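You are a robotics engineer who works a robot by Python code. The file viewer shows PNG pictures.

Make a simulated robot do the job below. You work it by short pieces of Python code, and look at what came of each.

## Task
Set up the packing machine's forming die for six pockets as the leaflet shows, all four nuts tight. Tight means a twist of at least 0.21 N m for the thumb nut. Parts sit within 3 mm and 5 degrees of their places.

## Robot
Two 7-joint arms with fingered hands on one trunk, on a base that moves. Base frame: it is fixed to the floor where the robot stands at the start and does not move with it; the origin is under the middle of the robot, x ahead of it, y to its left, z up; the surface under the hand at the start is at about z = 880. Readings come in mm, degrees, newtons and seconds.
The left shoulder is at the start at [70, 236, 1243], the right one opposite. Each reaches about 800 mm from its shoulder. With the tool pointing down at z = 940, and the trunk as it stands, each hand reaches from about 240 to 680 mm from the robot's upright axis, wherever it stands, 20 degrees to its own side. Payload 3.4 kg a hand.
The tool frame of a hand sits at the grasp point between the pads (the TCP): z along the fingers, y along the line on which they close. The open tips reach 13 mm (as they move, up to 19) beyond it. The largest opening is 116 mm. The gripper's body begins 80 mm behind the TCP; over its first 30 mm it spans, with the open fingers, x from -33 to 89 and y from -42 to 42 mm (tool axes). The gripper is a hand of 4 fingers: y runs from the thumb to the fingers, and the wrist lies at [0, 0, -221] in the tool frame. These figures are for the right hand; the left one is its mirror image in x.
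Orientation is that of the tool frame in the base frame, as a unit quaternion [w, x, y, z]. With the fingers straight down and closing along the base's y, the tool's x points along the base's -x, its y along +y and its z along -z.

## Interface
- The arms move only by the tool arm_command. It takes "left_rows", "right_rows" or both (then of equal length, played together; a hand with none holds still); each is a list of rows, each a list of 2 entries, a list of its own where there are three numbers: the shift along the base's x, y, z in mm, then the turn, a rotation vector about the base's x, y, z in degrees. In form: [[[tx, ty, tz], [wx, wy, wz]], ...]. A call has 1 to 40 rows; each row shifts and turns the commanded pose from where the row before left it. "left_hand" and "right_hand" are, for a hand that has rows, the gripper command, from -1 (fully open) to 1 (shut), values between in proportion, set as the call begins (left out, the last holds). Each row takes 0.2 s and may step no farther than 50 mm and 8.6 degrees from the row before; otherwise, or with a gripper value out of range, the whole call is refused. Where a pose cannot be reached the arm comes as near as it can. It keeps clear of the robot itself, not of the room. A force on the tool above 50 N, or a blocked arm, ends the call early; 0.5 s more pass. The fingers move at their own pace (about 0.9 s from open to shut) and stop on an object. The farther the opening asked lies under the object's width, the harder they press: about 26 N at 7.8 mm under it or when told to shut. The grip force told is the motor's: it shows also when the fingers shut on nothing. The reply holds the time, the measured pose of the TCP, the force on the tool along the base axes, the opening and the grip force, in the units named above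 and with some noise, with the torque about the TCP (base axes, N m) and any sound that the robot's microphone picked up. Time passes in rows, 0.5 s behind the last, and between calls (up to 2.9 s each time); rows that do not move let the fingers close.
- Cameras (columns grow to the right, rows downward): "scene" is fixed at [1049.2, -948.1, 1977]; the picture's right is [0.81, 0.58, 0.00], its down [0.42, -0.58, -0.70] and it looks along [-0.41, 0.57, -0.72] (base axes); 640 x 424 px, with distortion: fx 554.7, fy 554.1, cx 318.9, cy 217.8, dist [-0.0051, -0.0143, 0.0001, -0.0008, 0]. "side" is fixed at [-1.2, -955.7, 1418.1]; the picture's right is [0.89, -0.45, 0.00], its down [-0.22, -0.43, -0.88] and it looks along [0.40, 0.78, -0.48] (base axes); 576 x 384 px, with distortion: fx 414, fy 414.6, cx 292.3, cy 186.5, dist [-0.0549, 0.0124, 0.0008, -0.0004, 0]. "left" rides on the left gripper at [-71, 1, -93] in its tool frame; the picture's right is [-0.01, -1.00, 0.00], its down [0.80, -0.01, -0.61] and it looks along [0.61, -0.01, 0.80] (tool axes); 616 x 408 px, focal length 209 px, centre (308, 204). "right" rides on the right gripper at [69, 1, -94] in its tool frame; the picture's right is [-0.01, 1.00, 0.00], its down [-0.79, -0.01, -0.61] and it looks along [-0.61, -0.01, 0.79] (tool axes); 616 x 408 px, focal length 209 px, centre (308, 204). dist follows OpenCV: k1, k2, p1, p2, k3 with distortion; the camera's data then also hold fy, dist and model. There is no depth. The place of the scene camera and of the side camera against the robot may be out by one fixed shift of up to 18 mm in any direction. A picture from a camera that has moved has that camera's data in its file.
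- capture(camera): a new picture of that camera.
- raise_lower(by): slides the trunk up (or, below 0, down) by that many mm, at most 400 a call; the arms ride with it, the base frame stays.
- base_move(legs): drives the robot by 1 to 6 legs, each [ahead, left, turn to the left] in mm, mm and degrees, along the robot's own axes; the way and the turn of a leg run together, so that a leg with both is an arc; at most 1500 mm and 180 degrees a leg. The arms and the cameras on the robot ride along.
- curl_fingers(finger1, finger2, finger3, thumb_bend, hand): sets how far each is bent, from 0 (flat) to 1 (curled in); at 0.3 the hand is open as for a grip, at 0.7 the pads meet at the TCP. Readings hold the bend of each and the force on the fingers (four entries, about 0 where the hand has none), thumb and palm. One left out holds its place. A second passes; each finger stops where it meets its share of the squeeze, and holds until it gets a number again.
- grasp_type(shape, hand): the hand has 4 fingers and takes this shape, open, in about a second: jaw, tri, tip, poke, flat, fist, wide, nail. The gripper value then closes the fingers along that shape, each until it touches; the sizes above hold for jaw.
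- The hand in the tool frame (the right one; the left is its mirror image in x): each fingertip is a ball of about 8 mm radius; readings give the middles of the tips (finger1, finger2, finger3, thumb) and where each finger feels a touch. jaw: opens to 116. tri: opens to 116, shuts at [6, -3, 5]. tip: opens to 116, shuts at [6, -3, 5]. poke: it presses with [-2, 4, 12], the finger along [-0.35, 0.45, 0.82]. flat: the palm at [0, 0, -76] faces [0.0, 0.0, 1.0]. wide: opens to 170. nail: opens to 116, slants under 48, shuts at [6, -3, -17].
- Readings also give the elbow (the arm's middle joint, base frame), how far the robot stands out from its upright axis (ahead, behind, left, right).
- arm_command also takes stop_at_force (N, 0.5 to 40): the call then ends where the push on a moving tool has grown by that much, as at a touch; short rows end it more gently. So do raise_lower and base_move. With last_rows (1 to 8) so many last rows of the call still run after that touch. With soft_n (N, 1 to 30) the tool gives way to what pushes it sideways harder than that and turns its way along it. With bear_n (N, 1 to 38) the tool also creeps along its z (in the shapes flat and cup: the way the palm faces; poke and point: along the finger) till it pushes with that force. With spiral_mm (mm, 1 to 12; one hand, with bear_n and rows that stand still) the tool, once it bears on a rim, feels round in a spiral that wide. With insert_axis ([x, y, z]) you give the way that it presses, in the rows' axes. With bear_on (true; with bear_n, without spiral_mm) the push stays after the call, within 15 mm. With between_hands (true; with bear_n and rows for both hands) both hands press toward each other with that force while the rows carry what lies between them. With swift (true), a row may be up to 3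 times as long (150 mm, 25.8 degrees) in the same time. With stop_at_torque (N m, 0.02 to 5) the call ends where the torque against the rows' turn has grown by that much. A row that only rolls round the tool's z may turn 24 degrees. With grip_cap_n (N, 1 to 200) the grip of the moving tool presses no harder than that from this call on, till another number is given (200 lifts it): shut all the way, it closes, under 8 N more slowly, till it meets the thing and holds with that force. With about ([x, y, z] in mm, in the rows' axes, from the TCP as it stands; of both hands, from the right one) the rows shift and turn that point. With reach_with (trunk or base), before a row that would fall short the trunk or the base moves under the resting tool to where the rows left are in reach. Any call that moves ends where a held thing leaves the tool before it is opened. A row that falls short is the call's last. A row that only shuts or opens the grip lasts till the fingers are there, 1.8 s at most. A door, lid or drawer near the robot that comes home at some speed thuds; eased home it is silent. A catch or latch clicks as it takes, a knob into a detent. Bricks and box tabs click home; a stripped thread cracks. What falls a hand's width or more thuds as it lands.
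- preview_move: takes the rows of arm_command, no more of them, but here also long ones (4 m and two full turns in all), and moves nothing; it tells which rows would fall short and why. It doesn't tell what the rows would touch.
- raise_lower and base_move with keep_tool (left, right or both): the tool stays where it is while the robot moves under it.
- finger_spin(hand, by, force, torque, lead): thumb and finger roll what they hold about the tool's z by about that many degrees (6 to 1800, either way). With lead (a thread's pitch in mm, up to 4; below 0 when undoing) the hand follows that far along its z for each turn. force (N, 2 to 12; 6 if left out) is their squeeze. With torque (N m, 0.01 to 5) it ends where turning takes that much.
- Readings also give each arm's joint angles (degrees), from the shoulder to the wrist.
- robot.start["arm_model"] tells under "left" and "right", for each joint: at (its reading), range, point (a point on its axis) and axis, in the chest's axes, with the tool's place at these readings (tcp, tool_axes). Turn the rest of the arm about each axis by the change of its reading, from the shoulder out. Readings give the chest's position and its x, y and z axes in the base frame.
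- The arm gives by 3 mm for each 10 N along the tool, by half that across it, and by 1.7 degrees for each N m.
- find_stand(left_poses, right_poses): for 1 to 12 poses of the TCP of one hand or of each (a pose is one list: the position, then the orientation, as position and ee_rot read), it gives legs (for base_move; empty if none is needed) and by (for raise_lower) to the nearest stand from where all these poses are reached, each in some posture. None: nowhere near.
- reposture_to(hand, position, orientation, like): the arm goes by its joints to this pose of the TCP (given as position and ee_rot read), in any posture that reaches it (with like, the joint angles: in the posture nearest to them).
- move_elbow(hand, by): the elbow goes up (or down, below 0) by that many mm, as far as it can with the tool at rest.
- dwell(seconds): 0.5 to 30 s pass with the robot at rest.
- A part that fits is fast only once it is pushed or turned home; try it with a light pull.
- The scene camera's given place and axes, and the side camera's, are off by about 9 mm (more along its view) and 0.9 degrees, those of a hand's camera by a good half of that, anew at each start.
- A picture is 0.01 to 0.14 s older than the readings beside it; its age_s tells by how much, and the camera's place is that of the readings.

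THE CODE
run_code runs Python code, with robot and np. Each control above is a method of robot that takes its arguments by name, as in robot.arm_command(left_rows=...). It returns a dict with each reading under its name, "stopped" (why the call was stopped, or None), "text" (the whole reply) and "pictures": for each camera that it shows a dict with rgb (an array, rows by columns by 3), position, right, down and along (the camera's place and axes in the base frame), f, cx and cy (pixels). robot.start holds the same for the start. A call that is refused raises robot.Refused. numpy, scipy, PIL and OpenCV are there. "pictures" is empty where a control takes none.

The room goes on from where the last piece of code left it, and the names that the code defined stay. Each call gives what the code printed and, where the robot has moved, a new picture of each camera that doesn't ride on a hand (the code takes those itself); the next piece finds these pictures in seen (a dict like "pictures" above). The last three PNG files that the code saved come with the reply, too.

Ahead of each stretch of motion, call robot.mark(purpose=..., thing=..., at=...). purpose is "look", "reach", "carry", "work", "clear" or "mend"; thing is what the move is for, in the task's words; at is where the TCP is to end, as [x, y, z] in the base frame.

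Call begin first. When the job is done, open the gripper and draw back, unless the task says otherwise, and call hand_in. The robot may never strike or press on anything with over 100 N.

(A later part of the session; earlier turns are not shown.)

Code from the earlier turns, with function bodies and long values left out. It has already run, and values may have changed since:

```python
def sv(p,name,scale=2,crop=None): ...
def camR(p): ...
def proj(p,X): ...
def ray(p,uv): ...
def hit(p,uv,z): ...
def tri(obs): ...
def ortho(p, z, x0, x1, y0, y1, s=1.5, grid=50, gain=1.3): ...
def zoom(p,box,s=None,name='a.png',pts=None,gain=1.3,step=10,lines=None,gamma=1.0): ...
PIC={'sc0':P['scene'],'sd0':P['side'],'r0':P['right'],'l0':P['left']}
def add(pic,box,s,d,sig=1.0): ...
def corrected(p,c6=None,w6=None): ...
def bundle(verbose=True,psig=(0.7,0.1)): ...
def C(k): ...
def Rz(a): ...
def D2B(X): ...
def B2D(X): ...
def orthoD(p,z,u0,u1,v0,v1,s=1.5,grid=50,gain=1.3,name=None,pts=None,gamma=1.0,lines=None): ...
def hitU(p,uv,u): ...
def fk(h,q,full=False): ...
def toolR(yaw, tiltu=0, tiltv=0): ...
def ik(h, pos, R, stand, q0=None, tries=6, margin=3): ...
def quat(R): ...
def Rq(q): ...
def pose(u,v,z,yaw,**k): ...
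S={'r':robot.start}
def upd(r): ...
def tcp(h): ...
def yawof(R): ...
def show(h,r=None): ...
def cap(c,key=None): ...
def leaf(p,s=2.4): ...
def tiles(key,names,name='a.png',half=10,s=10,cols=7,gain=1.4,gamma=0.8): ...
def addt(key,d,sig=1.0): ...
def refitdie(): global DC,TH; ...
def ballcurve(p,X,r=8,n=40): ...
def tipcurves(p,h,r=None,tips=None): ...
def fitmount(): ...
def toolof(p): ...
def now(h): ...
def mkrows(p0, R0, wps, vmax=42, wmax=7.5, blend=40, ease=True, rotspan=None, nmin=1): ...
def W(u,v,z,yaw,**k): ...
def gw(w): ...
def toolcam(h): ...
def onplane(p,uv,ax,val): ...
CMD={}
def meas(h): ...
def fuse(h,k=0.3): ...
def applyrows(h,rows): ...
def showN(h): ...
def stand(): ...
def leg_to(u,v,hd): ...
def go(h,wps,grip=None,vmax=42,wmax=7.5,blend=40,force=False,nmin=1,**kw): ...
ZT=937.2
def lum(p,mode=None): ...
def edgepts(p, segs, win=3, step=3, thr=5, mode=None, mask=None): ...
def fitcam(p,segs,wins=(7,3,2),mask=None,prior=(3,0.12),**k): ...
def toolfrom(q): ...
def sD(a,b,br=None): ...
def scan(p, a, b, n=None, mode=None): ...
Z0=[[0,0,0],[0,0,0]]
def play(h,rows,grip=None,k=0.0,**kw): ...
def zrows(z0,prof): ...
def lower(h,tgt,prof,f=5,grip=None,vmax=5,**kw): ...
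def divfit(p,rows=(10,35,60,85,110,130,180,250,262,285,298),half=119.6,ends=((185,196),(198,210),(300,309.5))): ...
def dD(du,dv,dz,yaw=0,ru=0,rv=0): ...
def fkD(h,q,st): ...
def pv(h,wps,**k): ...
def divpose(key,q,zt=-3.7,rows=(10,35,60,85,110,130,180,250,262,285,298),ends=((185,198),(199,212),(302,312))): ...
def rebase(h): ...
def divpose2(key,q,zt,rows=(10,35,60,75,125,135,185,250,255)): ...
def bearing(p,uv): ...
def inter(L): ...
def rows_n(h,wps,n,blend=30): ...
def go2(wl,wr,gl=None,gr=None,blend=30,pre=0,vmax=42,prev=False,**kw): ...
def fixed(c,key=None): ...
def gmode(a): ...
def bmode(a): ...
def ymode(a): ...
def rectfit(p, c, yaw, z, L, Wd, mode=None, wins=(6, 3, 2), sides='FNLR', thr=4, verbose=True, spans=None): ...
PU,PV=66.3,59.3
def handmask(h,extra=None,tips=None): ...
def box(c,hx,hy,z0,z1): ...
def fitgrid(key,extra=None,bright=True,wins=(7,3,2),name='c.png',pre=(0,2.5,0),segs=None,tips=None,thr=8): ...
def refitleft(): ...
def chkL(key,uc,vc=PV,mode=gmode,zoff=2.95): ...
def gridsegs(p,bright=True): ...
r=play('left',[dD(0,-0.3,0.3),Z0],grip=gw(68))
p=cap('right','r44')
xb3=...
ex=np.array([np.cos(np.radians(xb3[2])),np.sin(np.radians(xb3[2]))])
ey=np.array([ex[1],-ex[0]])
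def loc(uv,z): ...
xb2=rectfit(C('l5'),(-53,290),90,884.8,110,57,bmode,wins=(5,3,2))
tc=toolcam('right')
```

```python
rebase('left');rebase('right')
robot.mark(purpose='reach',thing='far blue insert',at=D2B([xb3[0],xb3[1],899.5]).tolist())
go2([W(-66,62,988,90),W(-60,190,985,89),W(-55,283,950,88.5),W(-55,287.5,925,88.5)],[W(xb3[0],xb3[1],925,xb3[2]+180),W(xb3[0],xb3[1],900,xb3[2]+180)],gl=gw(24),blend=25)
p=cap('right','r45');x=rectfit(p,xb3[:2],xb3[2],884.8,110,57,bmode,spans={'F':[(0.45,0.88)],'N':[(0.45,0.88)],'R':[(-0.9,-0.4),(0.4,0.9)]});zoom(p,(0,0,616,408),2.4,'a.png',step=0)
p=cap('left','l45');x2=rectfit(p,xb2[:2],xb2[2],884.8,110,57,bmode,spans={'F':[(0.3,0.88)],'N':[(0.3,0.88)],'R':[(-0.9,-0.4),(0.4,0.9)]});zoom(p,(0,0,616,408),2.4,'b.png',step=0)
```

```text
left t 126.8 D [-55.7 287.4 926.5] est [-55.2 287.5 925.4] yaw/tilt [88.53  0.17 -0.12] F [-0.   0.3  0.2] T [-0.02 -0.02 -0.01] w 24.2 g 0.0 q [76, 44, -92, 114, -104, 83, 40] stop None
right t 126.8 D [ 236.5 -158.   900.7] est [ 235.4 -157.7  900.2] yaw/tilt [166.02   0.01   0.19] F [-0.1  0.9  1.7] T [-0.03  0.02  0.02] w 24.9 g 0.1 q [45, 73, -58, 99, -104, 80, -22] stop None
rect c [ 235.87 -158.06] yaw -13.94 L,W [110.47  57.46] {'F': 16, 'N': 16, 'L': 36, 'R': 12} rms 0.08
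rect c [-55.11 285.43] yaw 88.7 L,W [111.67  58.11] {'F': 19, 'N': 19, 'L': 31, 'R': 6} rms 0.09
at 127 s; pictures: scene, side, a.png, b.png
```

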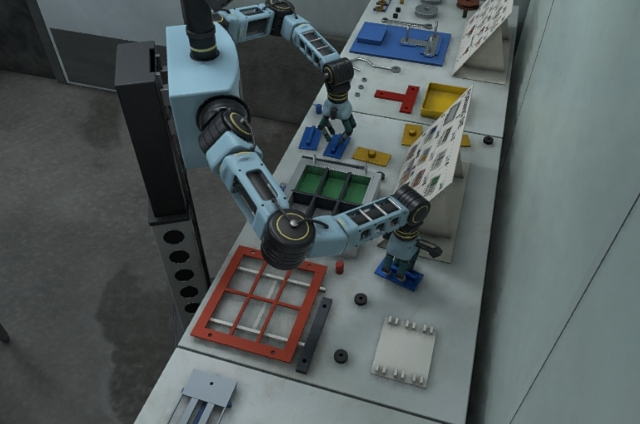

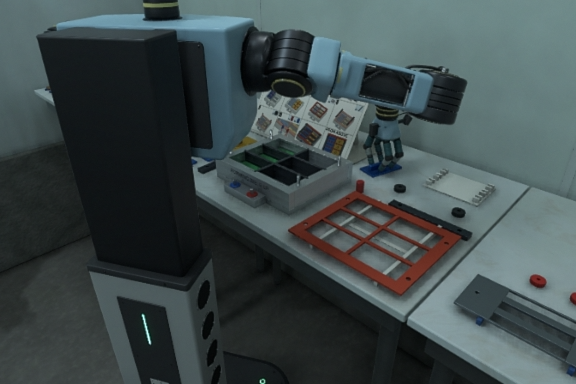

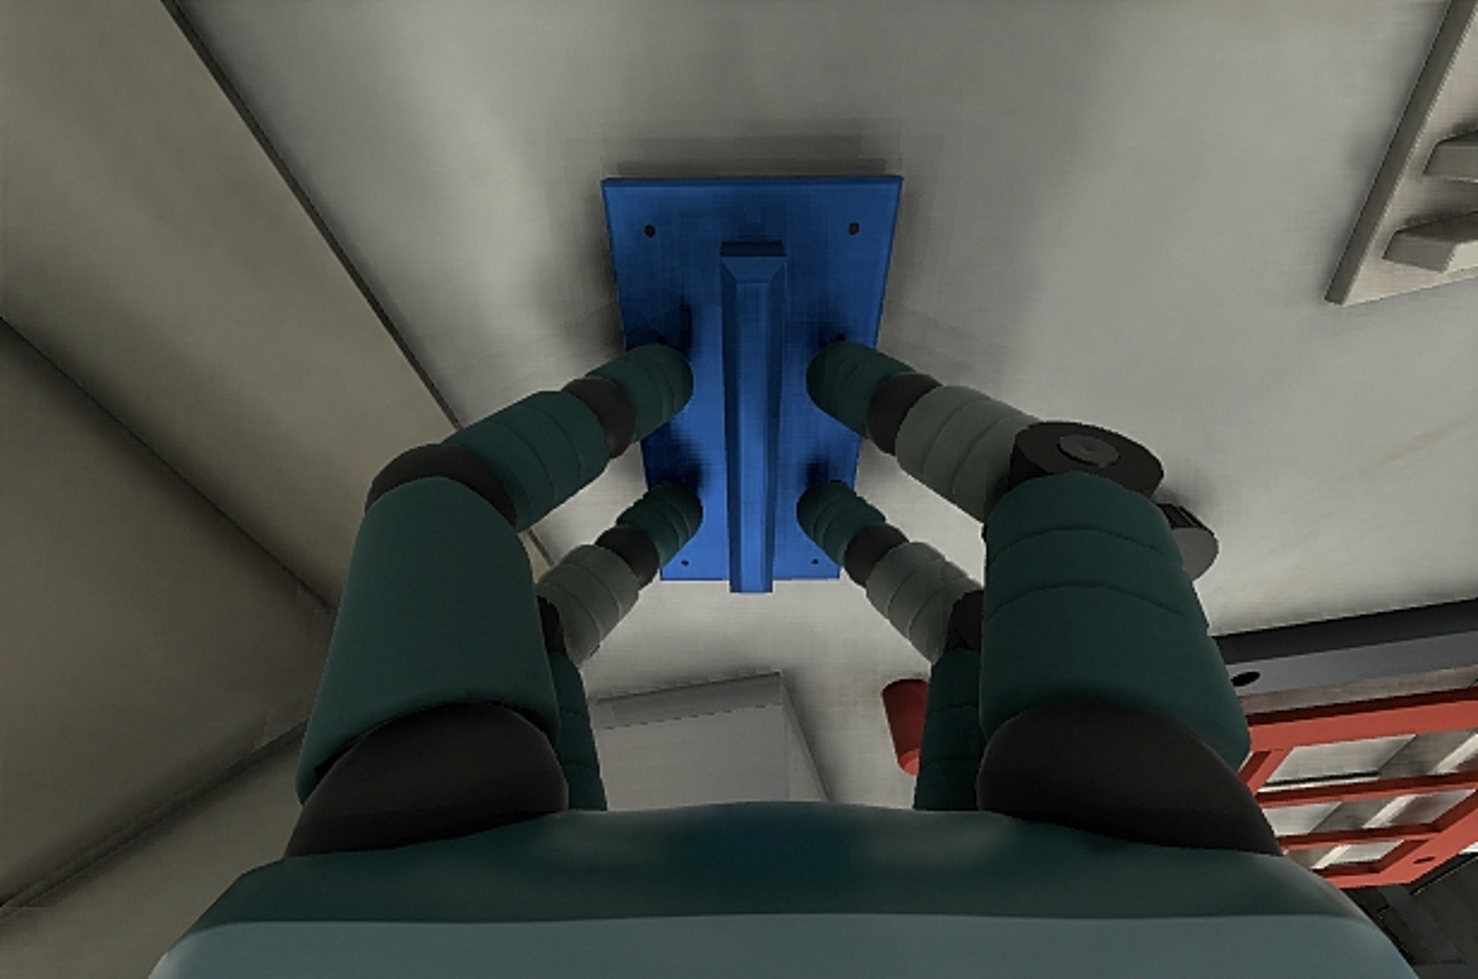

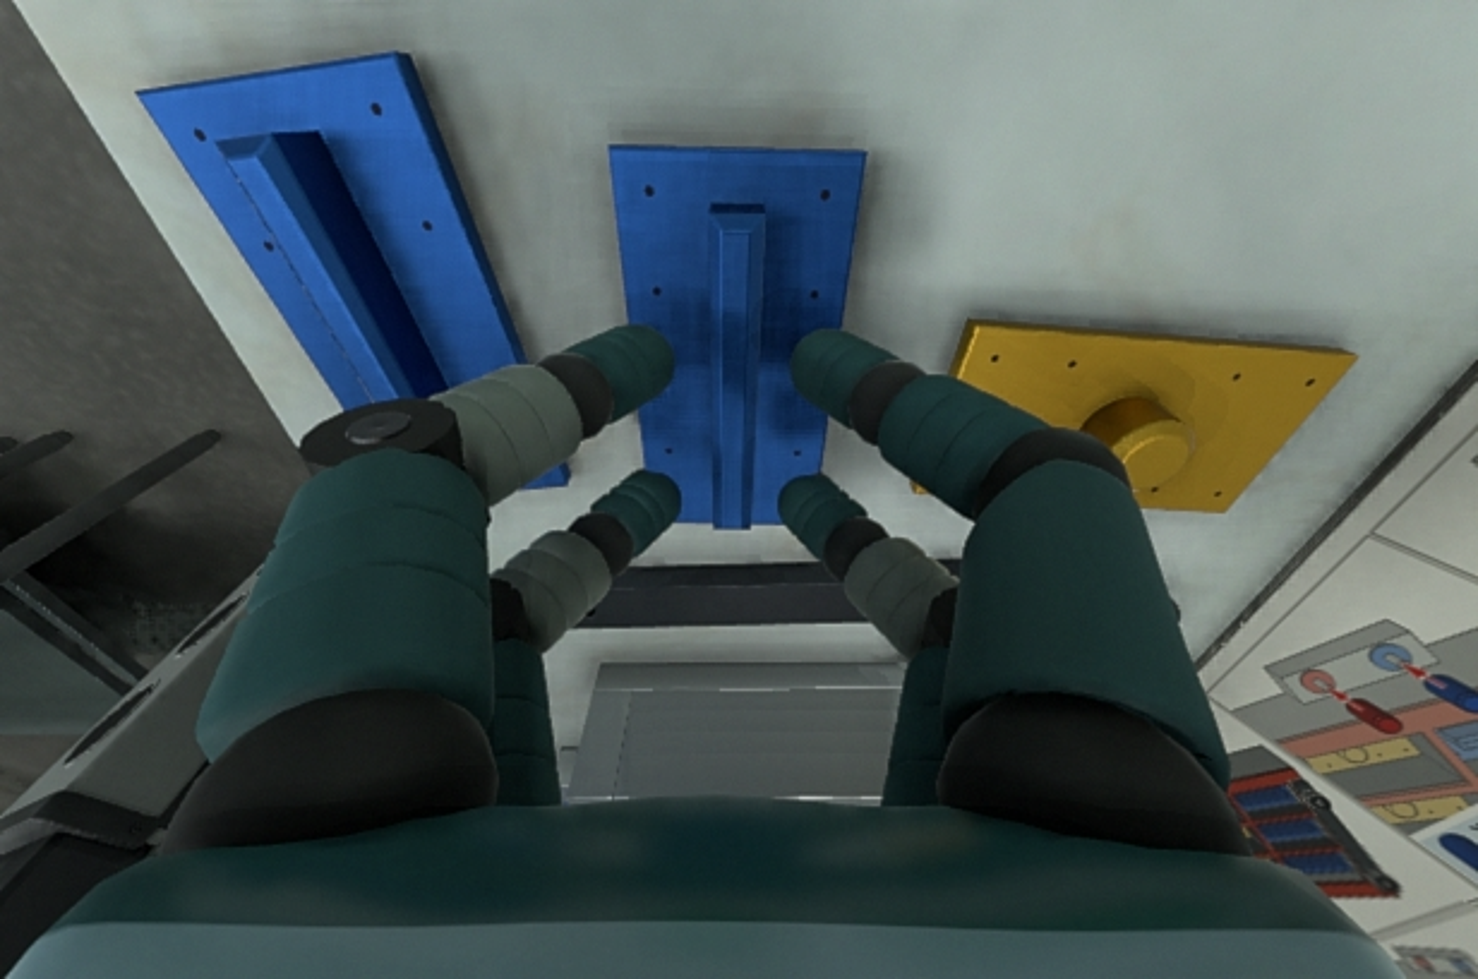

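```python
r=play('right',[dD(0,0,1.2),Z0,Z0],grip=1,grip_cap_n=12);print(r['right_fingertips'],r['right_finger forces'])
SPB={'F':[(0.45,0.88)],'N':[(0.45,0.88)],'R':[(-0.9,-0.4),(0.4,0.9)]}
p=cap('right','r46');x=rectfit(p,x[:2],x[2],884.8,110,57,bmode,spans=SPB);t=B2D(now('right')[0]);dB=(t[2]+95.85-884.8)*57.0/x[4]-95.85;print(t,dB)
if min(r['right_finger forces'][i] for i in (0,1,2,4))>4:
    robot.mark(purpose='carry',thing='far blue insert',at=D2B([PU,PV,940]).tolist())
    go('right',[W(233,-160,950,166),W(120,-170,1003,135),W(PU,-20,1000,95),W(PU-0.3,PV-2.5,985,90.2),W(PU-0.3,PV-2.3,967,90.2)],vmax=34,blend=25)
    p=cap('right','r47');q,tp,tR=fitgrid('r47',box((0.5,0),56,29.5,12,23),name=None)
    SPB2={'F':[(-0.88,-0.45)],'N':[(-0.88,-0.45)],'L':[(-0.9,-0.4),(0.4,0.9)]}
    x=rectfit(q,B2D(tp),90,tp[2]-dB,109.7,57,bmode,spans=SPB2)
    orthoD(q,ZT,15,115,-20,140,8,grid=5,name='a.png',gamma=0.6,gain=1.4);print(B2D(q['position']))
```

```text
right t 128.1 D [ 235.7 -156.4  901.2] est [ 235.4 -157.7  901.4] yaw/tilt [165.92   0.04   0.13] F [ 0.1 -0.1 -0. ] T [-0.01 -0.06  0.  ] w 8.2 g 11.8 q [45, 73, -58, 99, -104, 80, -22] stop None
[[19.3, 11.5, 3.7], [-18.9, 12.5, 4.0], [-18.2, -10.8, 5.3], [19.0, -10.6, 4.2]] [10.5, 11.2, 11.4, 0.1, 10.5, 0.0]
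rect c [ 235.11 -156.69] yaw -13.78 L,W [110.71  57.59] {'F': 16, 'N': 16, 'L': 36, 'R': 9} rms 0.07
[ 235.73560351 -156.39656166  901.24713872] 15.293921723174464
right t 132.4 D [ 65.   59.4 966.9] est [ 65.7  57.7 967. ] yaw/tilt [89.84 -0.46 -0.05] F [ 0.4 -0.6 -1.8] T [ 0.03 -0.02  0.  ] w 8.5 g 12.1 q [61, 42, -69, 117, -108, 100, 100] stop None
cam shift (die axes) [0.   0.19 0.41] [-0.14 -0.2   0.05] res {1: (46, 0.2), 5: (4, -0.4), 6: (17, -0.2), 7: (5, 0.4), 9: (11, -0.5), 10: (15, -0.3), 11: (24, 0.1), 12: (6, -0.1), 17: (15, 1.4)}
tool [ 65.26  61.81 967.14] [89.89 -0.26 -0.19]
rect c [64.88 61.5 ] yaw 90.26 L,W [109.15  57.06] {'F': 16, 'N': 16, 'L': 9, 'R': 36} rms 0.09
[  68.19890696   -2.90365795 1063.19625292]
at 132 s; pictures: scene, side, a.png
```

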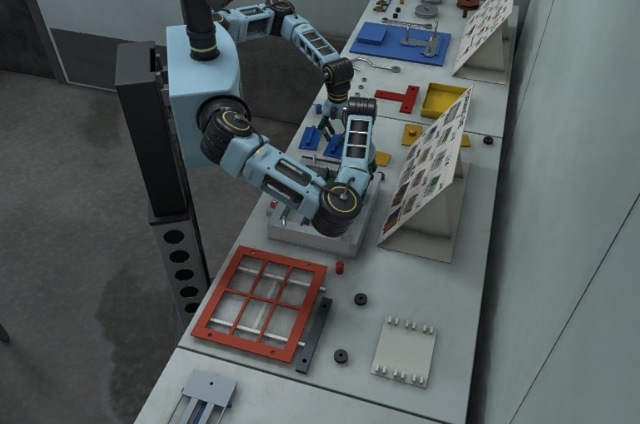

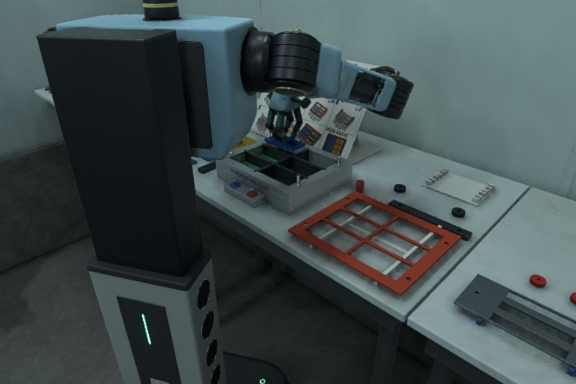

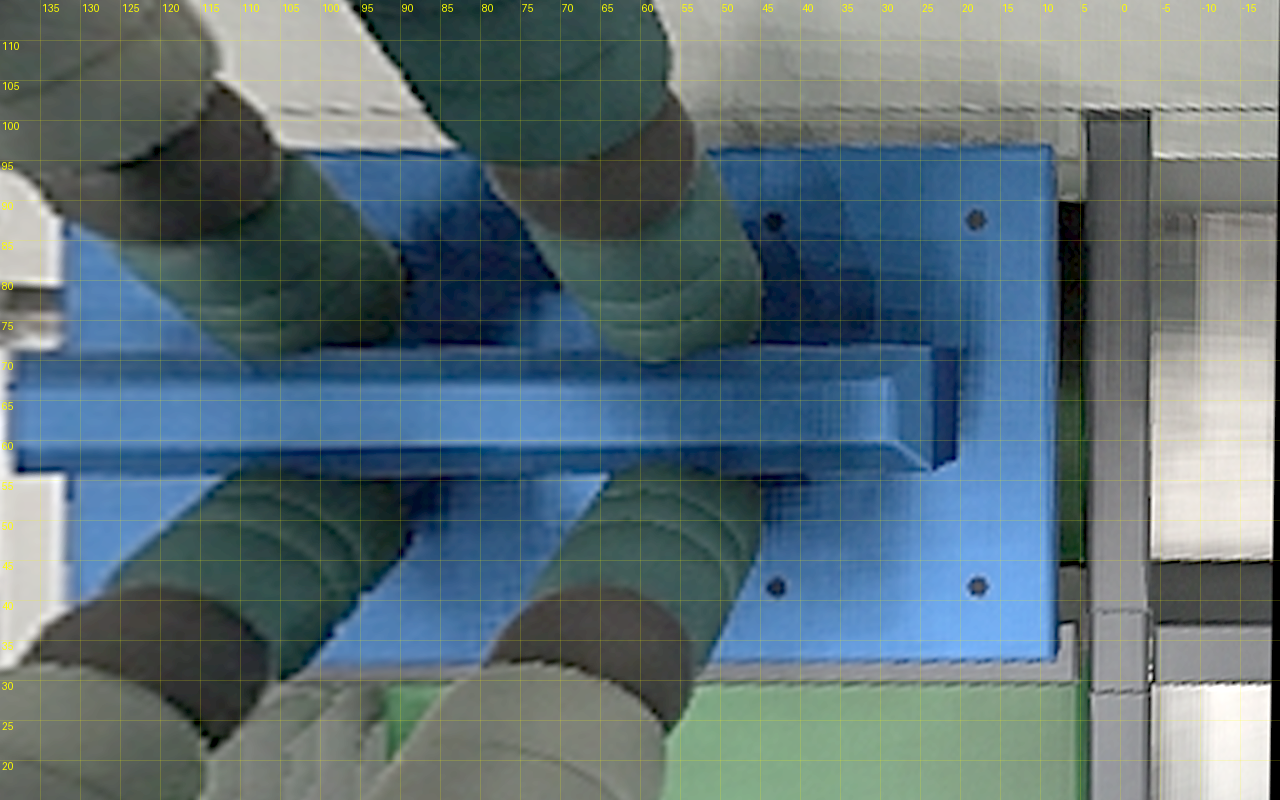

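```python
CMD['right']=(tp,tR)
play('right',[dD(1.1,-1.5,-3,-0.15),dD(0.8,-1.1,-2,-0.1)])
def chkRB(key,uc=PU):
    cap('right',key);q,tp,tR=fitgrid(key,box((0.5,0),56,29.5,12,23),name=None)
    x=rectfit(q,B2D(tp),90,tp[2]-dB,109.7,57,bmode,spans=SPB2)
    orthoD(q,ZT+1,uc-42,uc+42,-15,25,14,grid=5,name='a.png',gamma=0.55,gain=1.4);print('cam',B2D(q['position']).round(1));return q,tp,tR,x
q,tp,tR,x=chkRB('r48')
```

```text
right t 133.2 D [ 65.9  55.1 962.3] est [ 67.2  59.2 962.1] yaw/tilt [89.86 -0.49 -0.1 ] F [ 0.3  0.  -1.9] T [-0.02  0.01  0.  ] w 8.4 g 11.9 q [61, 42, -69, 117, -108, 100, 99] stop None
cam shift (die axes) [ 0.6  -0.66  1.02] [ 0.06 -0.04 -0.58] res {1: (44, 0.2), 5: (5, -0.1), 6: (17, -0.4), 7: (7, 0.4), 8: (14, 0.0), 9: (8, -0.1), 14: (14, -0.3), 15: (20, 0.2)}
tool [ 67.26  57.02 963.43] [89.29 -0.46 -0.03]
rect c [66.98 57.  ] yaw 89.48 L,W [109.57  56.9 ] {'F': 16, 'N': 16, 'L': 9, 'R': 36} rms 0.09
cam [  69.8   -8.  1059.3]
at 133 s; pictures: scene, side, a.png
```

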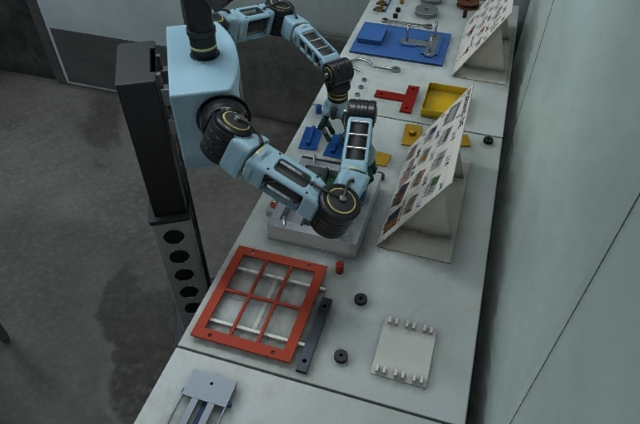

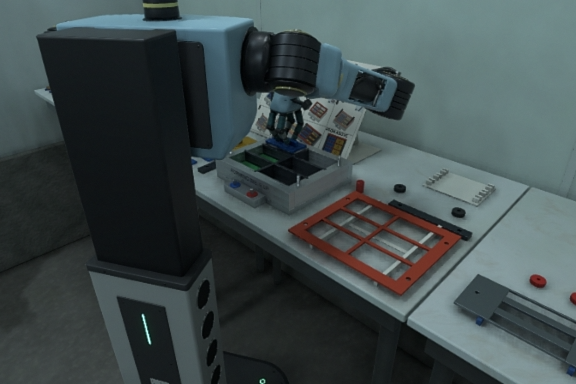

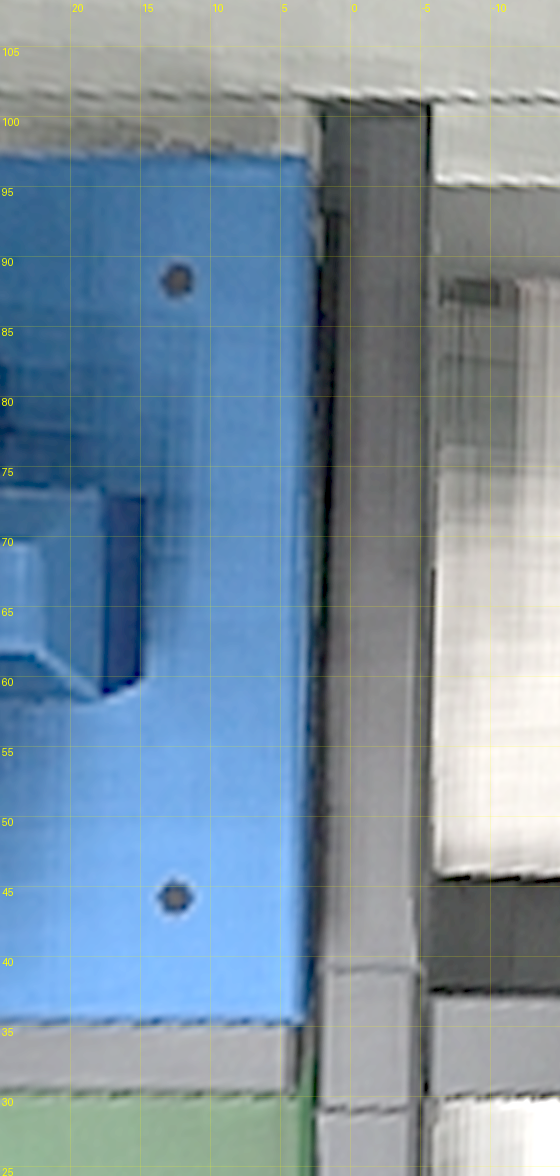

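```python
CMD['right']=(D2B([66.5,59.3,962.3]),CMD['right'][1])
r=play('right',[dD(-0.25,0,-1)]+zrows(961.3,[(955.5,1.0),(939,2.8)]),stop_at_force=3);print(r['right_fingertips'],r['right_finger forces'])
p=cap('right','r49');zoom(p,(0,0,616,408),2.4,'a.png',step=0)
```

```text
right t 135.3 D [ 66.1  54.2 957.2] est [ 66.4  56.8 957.2] yaw/tilt [89.78 -0.38 -0.1 ] F [-0.5  2.5 -1.4] T [ 0.04  0.02 -0.01] w 8.4 g 12.2 q [61, 43, -71, 117, -109, 98, 99] stop stopped in row 8 (right hand): the force on the tool changed by as much as was asked; the commanded pose now lies on the row's line, as far along as the tool got
    stopped in row 8 (right hand) the force on the tool changed by as much as was asked; the commanded pose now lies on the row's line, as far along as the tool got
[[19.3, 11.5, 3.7], [-18.9, 12.5, 4.0], [-18.7, -9.5, 4.7], [19.0, -10.6, 4.2]] [10.4, 11.3, 11.9, 0.0, 9.8, 0.1]
at 135 s; pictures: scene, side, a.png
```

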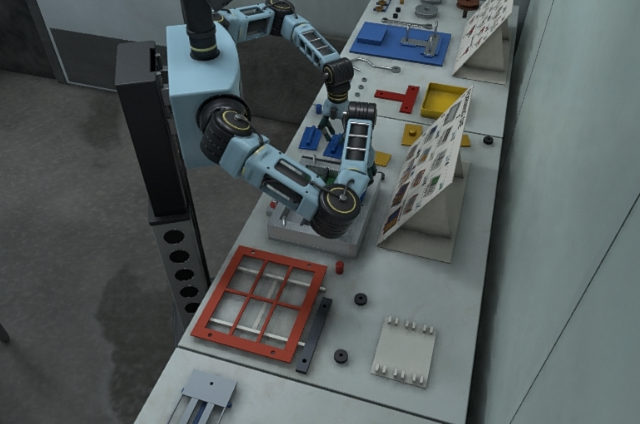

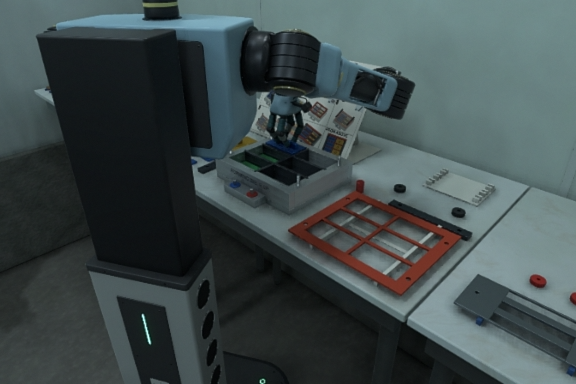

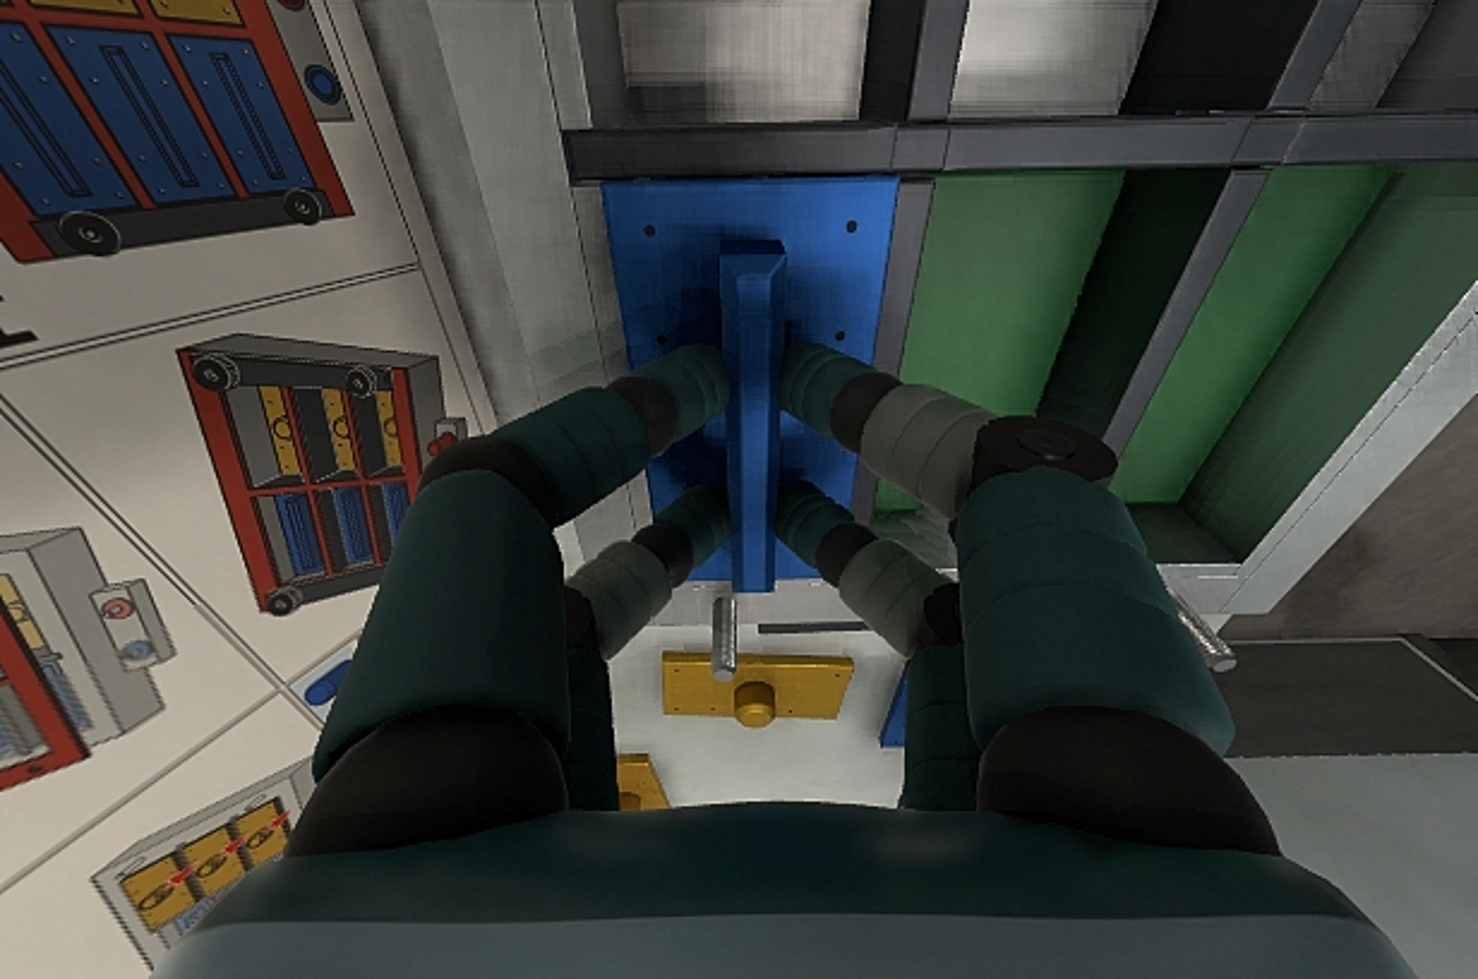

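```python
CMD['right']=(D2B([66.3,59,957.3]),CMD['right'][1])
r=play('right',[dD(0,0.7,-0.5),dD(0,0.4,-1.5)]+zrows(955.3,[(939,2.7)])+[Z0],stop_at_force=4);print(r['right_fingertips'],r['right_finger forces'],r.get('right_touch'))
p=cap('right','r49');zoom(p,(0,0,616,408),2.4,'a.png',step=0)
```

```text
right t 137.6 D [ 66.8  56.8 940.8] est [ 66.3  60.1 939. ] yaw/tilt [89.84 -0.47 -0.07] F [-0.   0.3 -1.4] T [-0.02  0.01  0.01] w 8.4 g 12.4 q [60, 42, -72, 116, -111, 96, 99] stop None
[[19.3, 11.5, 3.7], [-18.9, 12.5, 4.0], [-18.7, -9.5, 4.7], [19.0, -10.6, 4.2]] [10.2, 11.5, 11.6, 0.0, 10.2, 0.1] [[18.4, 5.9, 4.0], [-19.2, 6.8, 4.3], [-19.0, -5.1, 5.2], [19.1, -6.1, 3.8]]
at 138 s; pictures: scene, side, a.png
```

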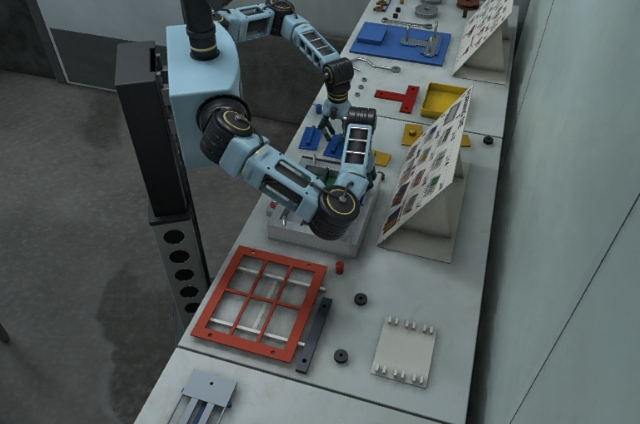

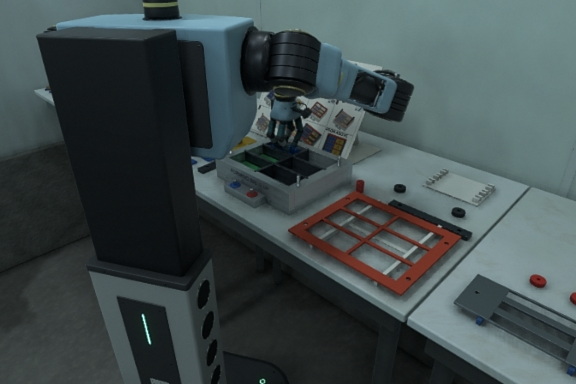

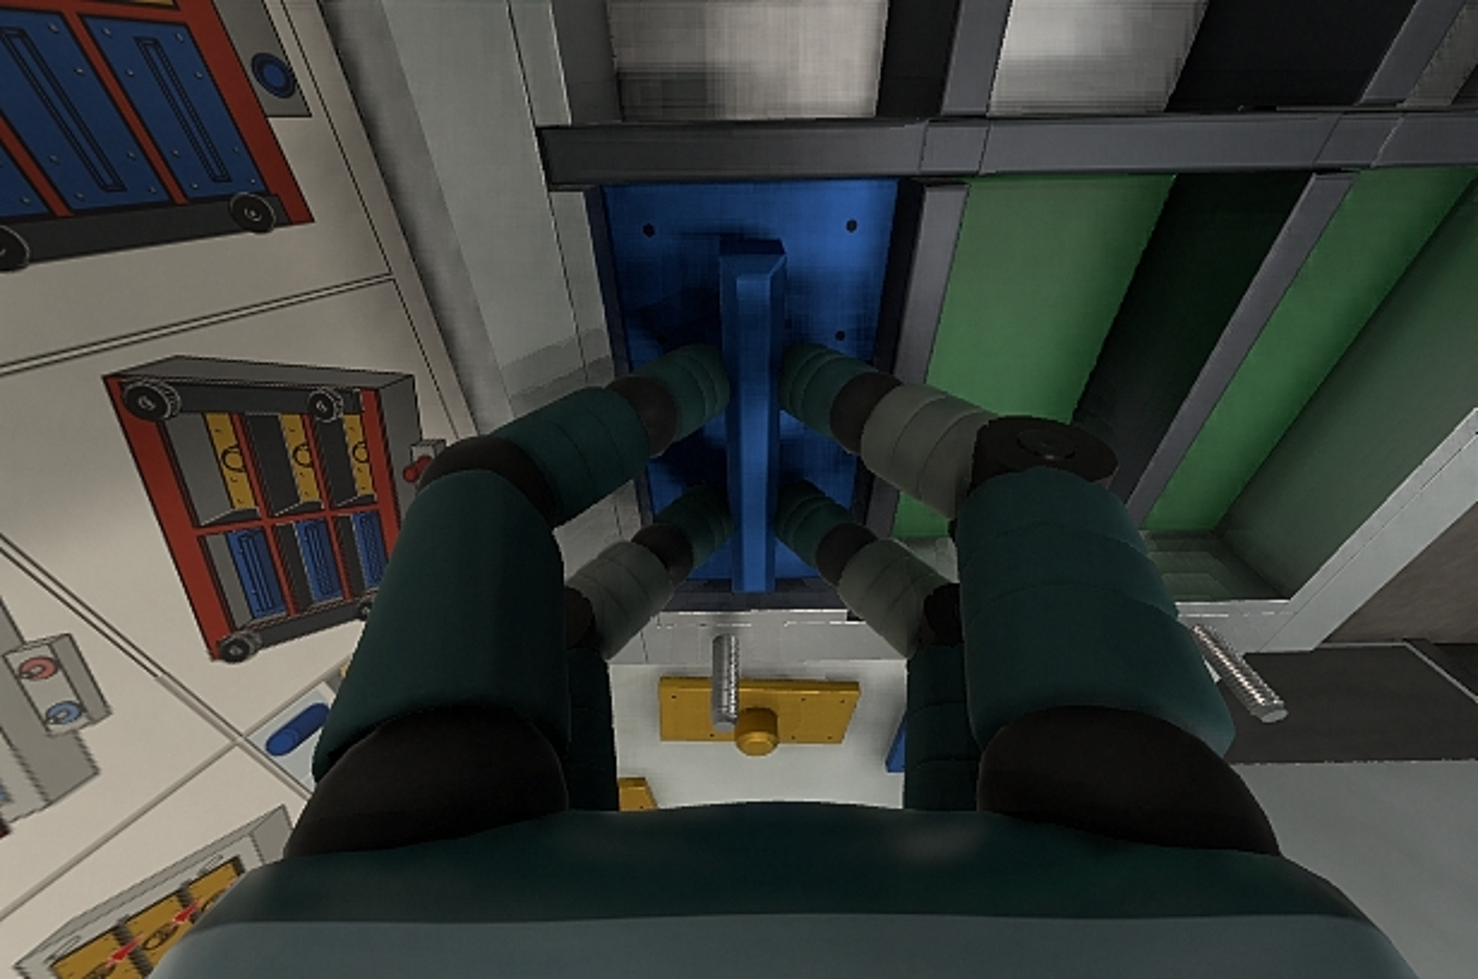

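```python
robot.mark(purpose='clear',thing='far blue insert',at=D2B([165,-200,1020]).tolist())
r=play('right',[Z0,Z0],grip=gw(16));print(r['right_finger forces'])
p=cap('right','r50');zoom(p,(0,0,616,408),2.4,'a.png',step=0)
rebase('right');rebase('left');t=B2D(CMD['left'][0])
robot.mark(purpose='reach',thing='second blue insert',at=D2B([x2[0],x2[1],902.7]).tolist())
go2([W(x2[0],x2[1],t[2]-12,x2[2]),W(x2[0],x2[1],t[2]-23.6,x2[2])],[W(66.5,56,992,90),W(95,-90,1012,105),W(165,-200,1020,120)],blend=25)
p=cap('left','l51');x=rectfit(p,x2[:2],x2[2],884.8,110,57,bmode,spans=SPB);t=B2D(now('left')[0]);dL=(t[2]+94.5-884.8)*57.0/x[4]-94.5;print(t,dL)
zoom(p,(0,0,616,408),2.4,'b.png',step=0)
```

```text
right t 138.9 D [ 65.8  55.9 939.5] est [ 66.3  60.1 939. ] yaw/tilt [89.91 -0.48 -0.14] F [ 0.1 -0.3 -0.6] T [-0.01 -0.03  0.01] w 15.9 g 0.1 q [60, 42, -72, 116, -111, 96, 99] stop None
[0.1, 0.0, 0.1, 0.0, 0.0, 0.0]
left t 142.3 D [-55.5 285.6 902.8] est [-55.2 285.5 902.8] yaw/tilt [88.48  0.22 -0.06] F [0.4 0.2 0.4] T [ 0.01 -0.   -0.02] w 24.2 g 0.0 q [74, 43, -94, 112, -107, 81, 40] stop None
right t 142.3 D [ 165.5 -199.6 1020.7] est [ 165.2 -199.9 1020.2] yaw/tilt [119.88   0.33   0.44] F [ 0.2 -0.3  0.4] T [ 0.    0.   -0.02] w 16.6 g 0.1 q [56, 96, -58, 123, -88, 86, 27] stop None
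rect c [-56.09 286.57] yaw 88.64 L,W [112.03  58.36] {'F': 17, 'N': 18, 'L': 38, 'R': 12} rms 0.06
[-55.45943594 285.60494869 902.82471313] 15.404813022659994
at 142 s; pictures: scene, side, a.png, b.png
```

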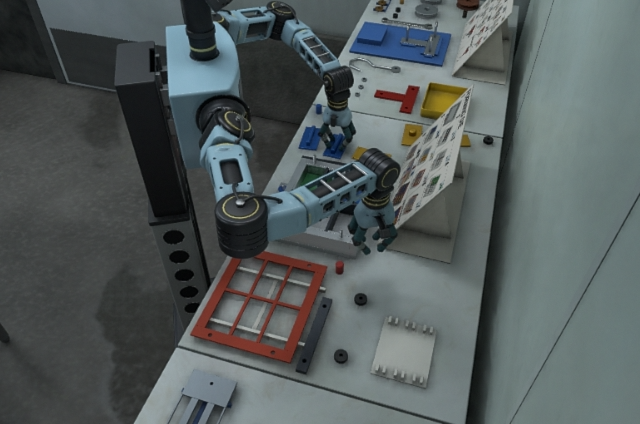

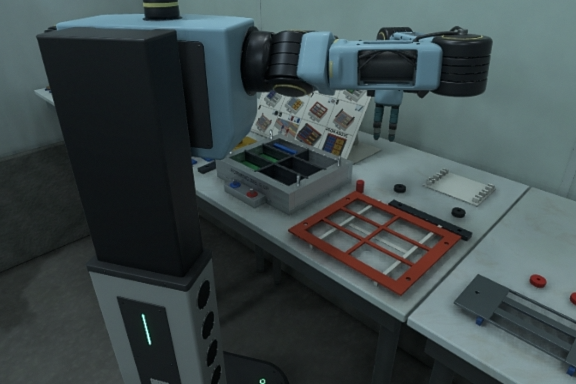

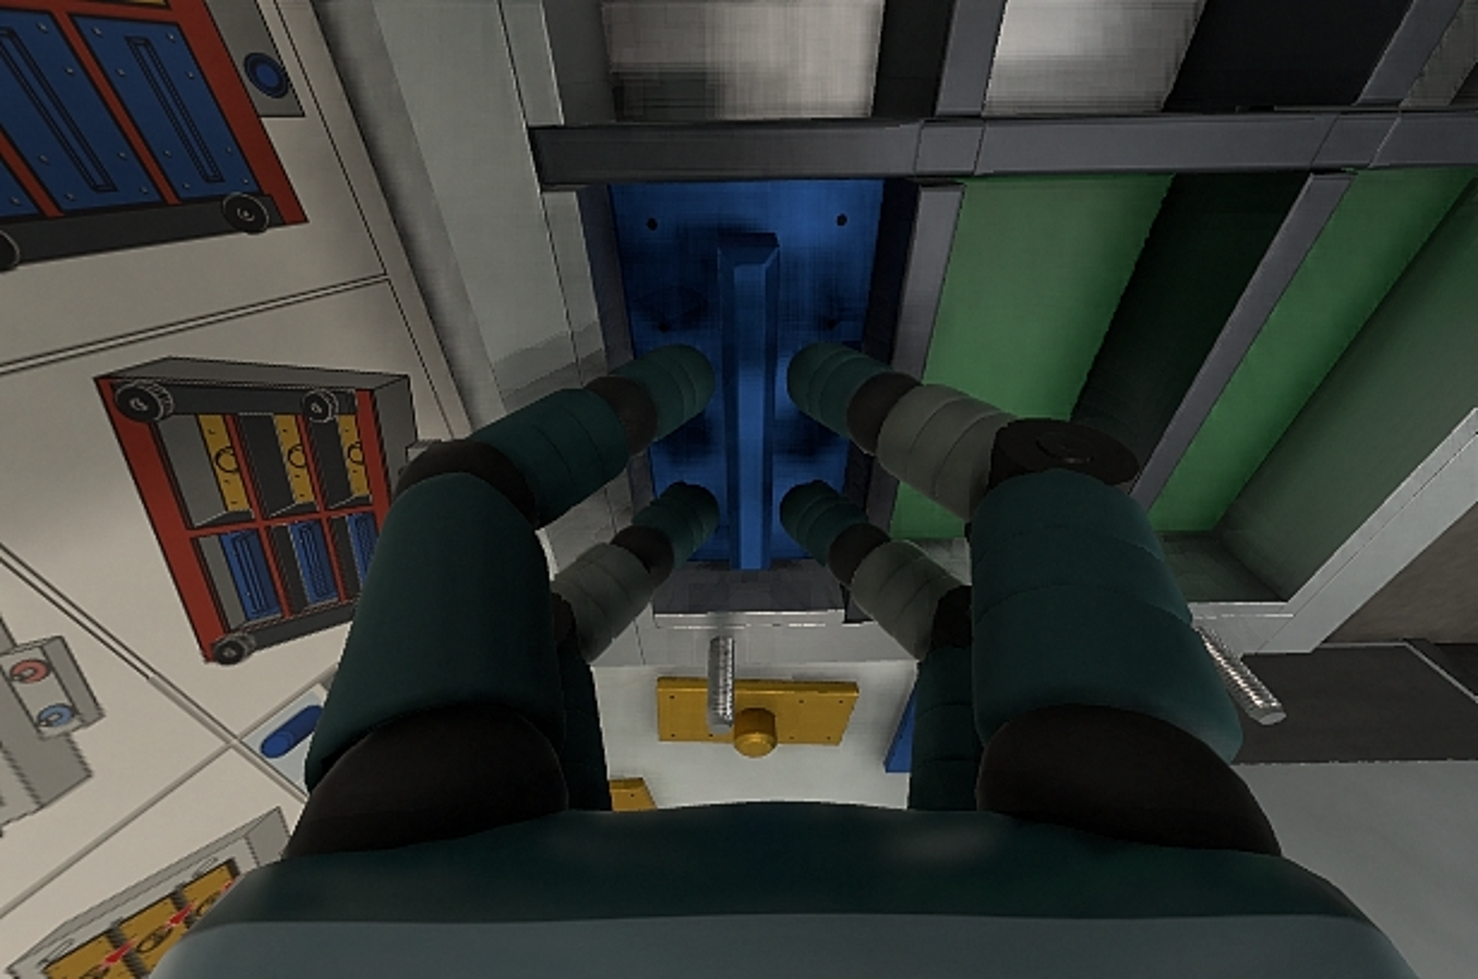

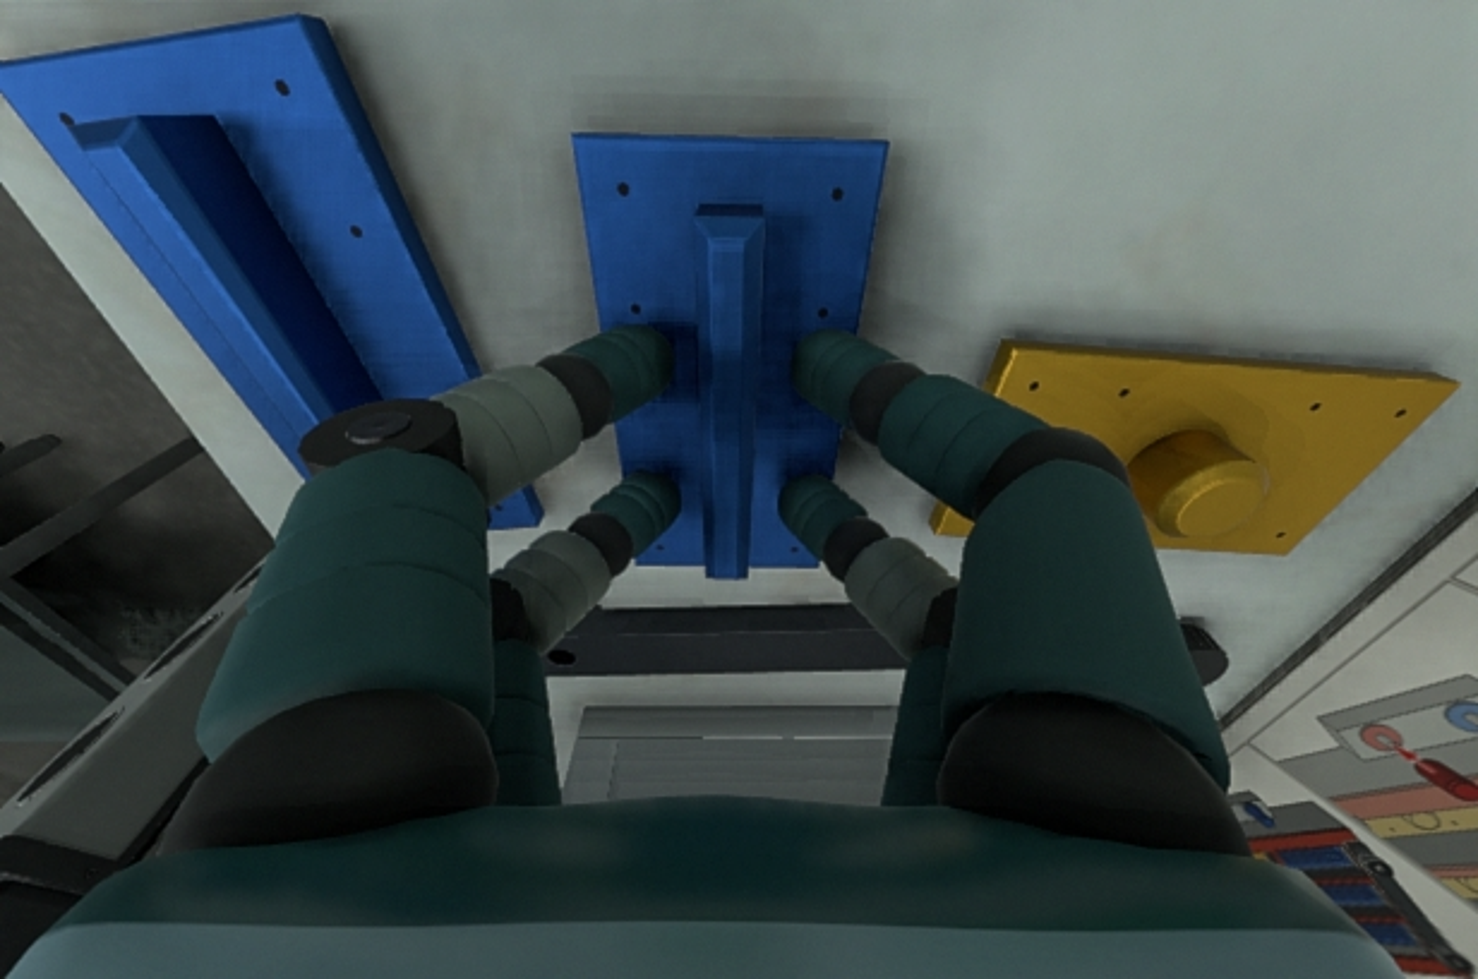

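```python
import inspect
cap('left','l40')
from PIL import Image
Image.fromarray(PIC['l40']['rgb']).resize((1232,816)).save('l40.png')
showN('left')
```

```text
left t 142.3 D [-55.5 285.6 902.8] est [-55.2 285.5 902.8] yaw/tilt [88.48  0.22 -0.06] F [0.4 0.2 0.4] T [ 0.01 -0.   -0.02] w 24.2 g 0.0 q [74, 43, -94, 112, -107, 81, 40] stop None
at 142 s; pictures: l40.png
```

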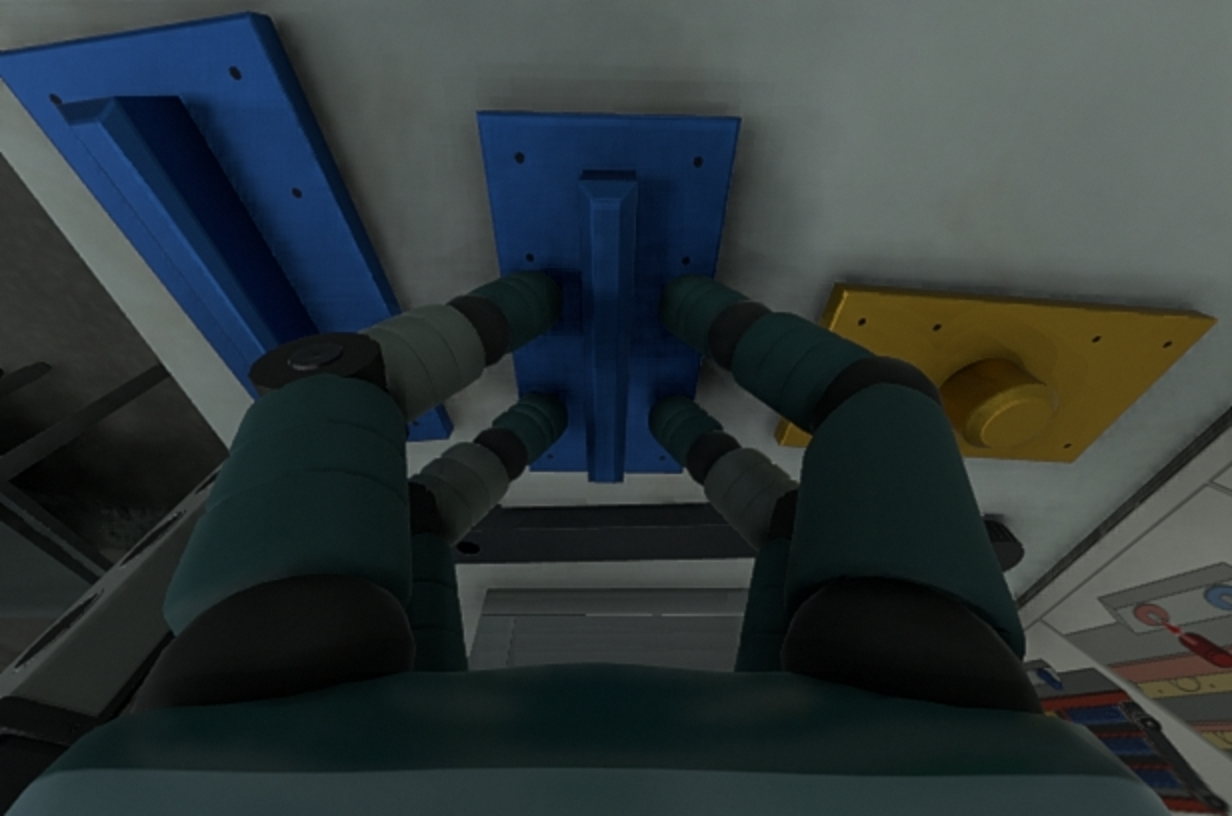

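```python
robot.mark(purpose='reach',thing='blue insert',at=D2B([-55.5,285.6,902.8]).round(0).tolist())
play('left',[Z0,Z0],grip=1,grip_cap_n=12)
print(S['r']['left_width'])
robot.mark(purpose='carry',thing='blue insert to the middle left pocket',at=D2B([0,59.3,939.5]).round(0).tolist())
go('left',[W(-55.5,285.6,935,88.5),W(-15,235,985,89.5),W(0,120,985,90),W(0,59.3,975,90),W(0,59.3,968,90)],blend=25)
cap('left','l41')
q,tp,tR=fitgrid('l41',box((0.5,0),56,29.5,12,23),pre=(0.8,0.4,-1),name='c.png')
x=rectfit(q,B2D(tp),90,tp[2]-15.4,109.7,57,bmode,spans=SPB)
orthoD(q,ZT+1,-42,42,PV+35,PV+70,14,grid=5,name='a.png',gamma=0.55,gain=1.4)
print(SPB,SPB2)
```

```text
left t 143.7 D [-55.6 285.7 902.5] est [-55.2 285.5 902.8] yaw/tilt [88.47  0.17 -0.1 ] F [-0.2 -0.1  0.6] T [-0.06  0.04  0.01] w 8.6 g 11.9 q [74, 43, -94, 112, -107, 81, 40] stop None
8.6
left t 146.2 D [  1.3  59.8 967.5] est [  0.4  59.4 967.9] yaw/tilt [90.22 -0.37 -0.12] F [-1.7  0.6 -1.6] T [-0.01 -0.02  0.03] w 8.5 g 11.7 q [79, 1, -90, 95, -101, 91, 65] stop None
cam shift (die axes) [-0.05 -0.39 -1.52] [ 0.07 -0.23 -0.06] res {1: (23, 0.1), 2: (4, 0.4), 3: (13, -0.0), 4: (5, -0.3), 6: (4, -0.6), 11: (21, 0.1), 12: (3, -0.1), 14: (34, -0.0), 16: (33, 0.0)}
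tool [  2.34  59.89 964.92] [90.16 -0.14 -0.06]
rect c [ 1.93 61.88] yaw 90.49 L,W [110.04  57.22] {'F': 17, 'N': 18, 'L': 39, 'R': 8} rms 0.08
{'F': [(0.45, 0.88)], 'N': [(0.45, 0.88)], 'R': [(-0.9, -0.4), (0.4, 0.9)]} {'F': [(-0.88, -0.45)], 'N': [(-0.88, -0.45)], 'L': [(-0.9, -0.4), (0.4, 0.9)]}
at 146 s; pictures: scene, side, c.png, a.png
```

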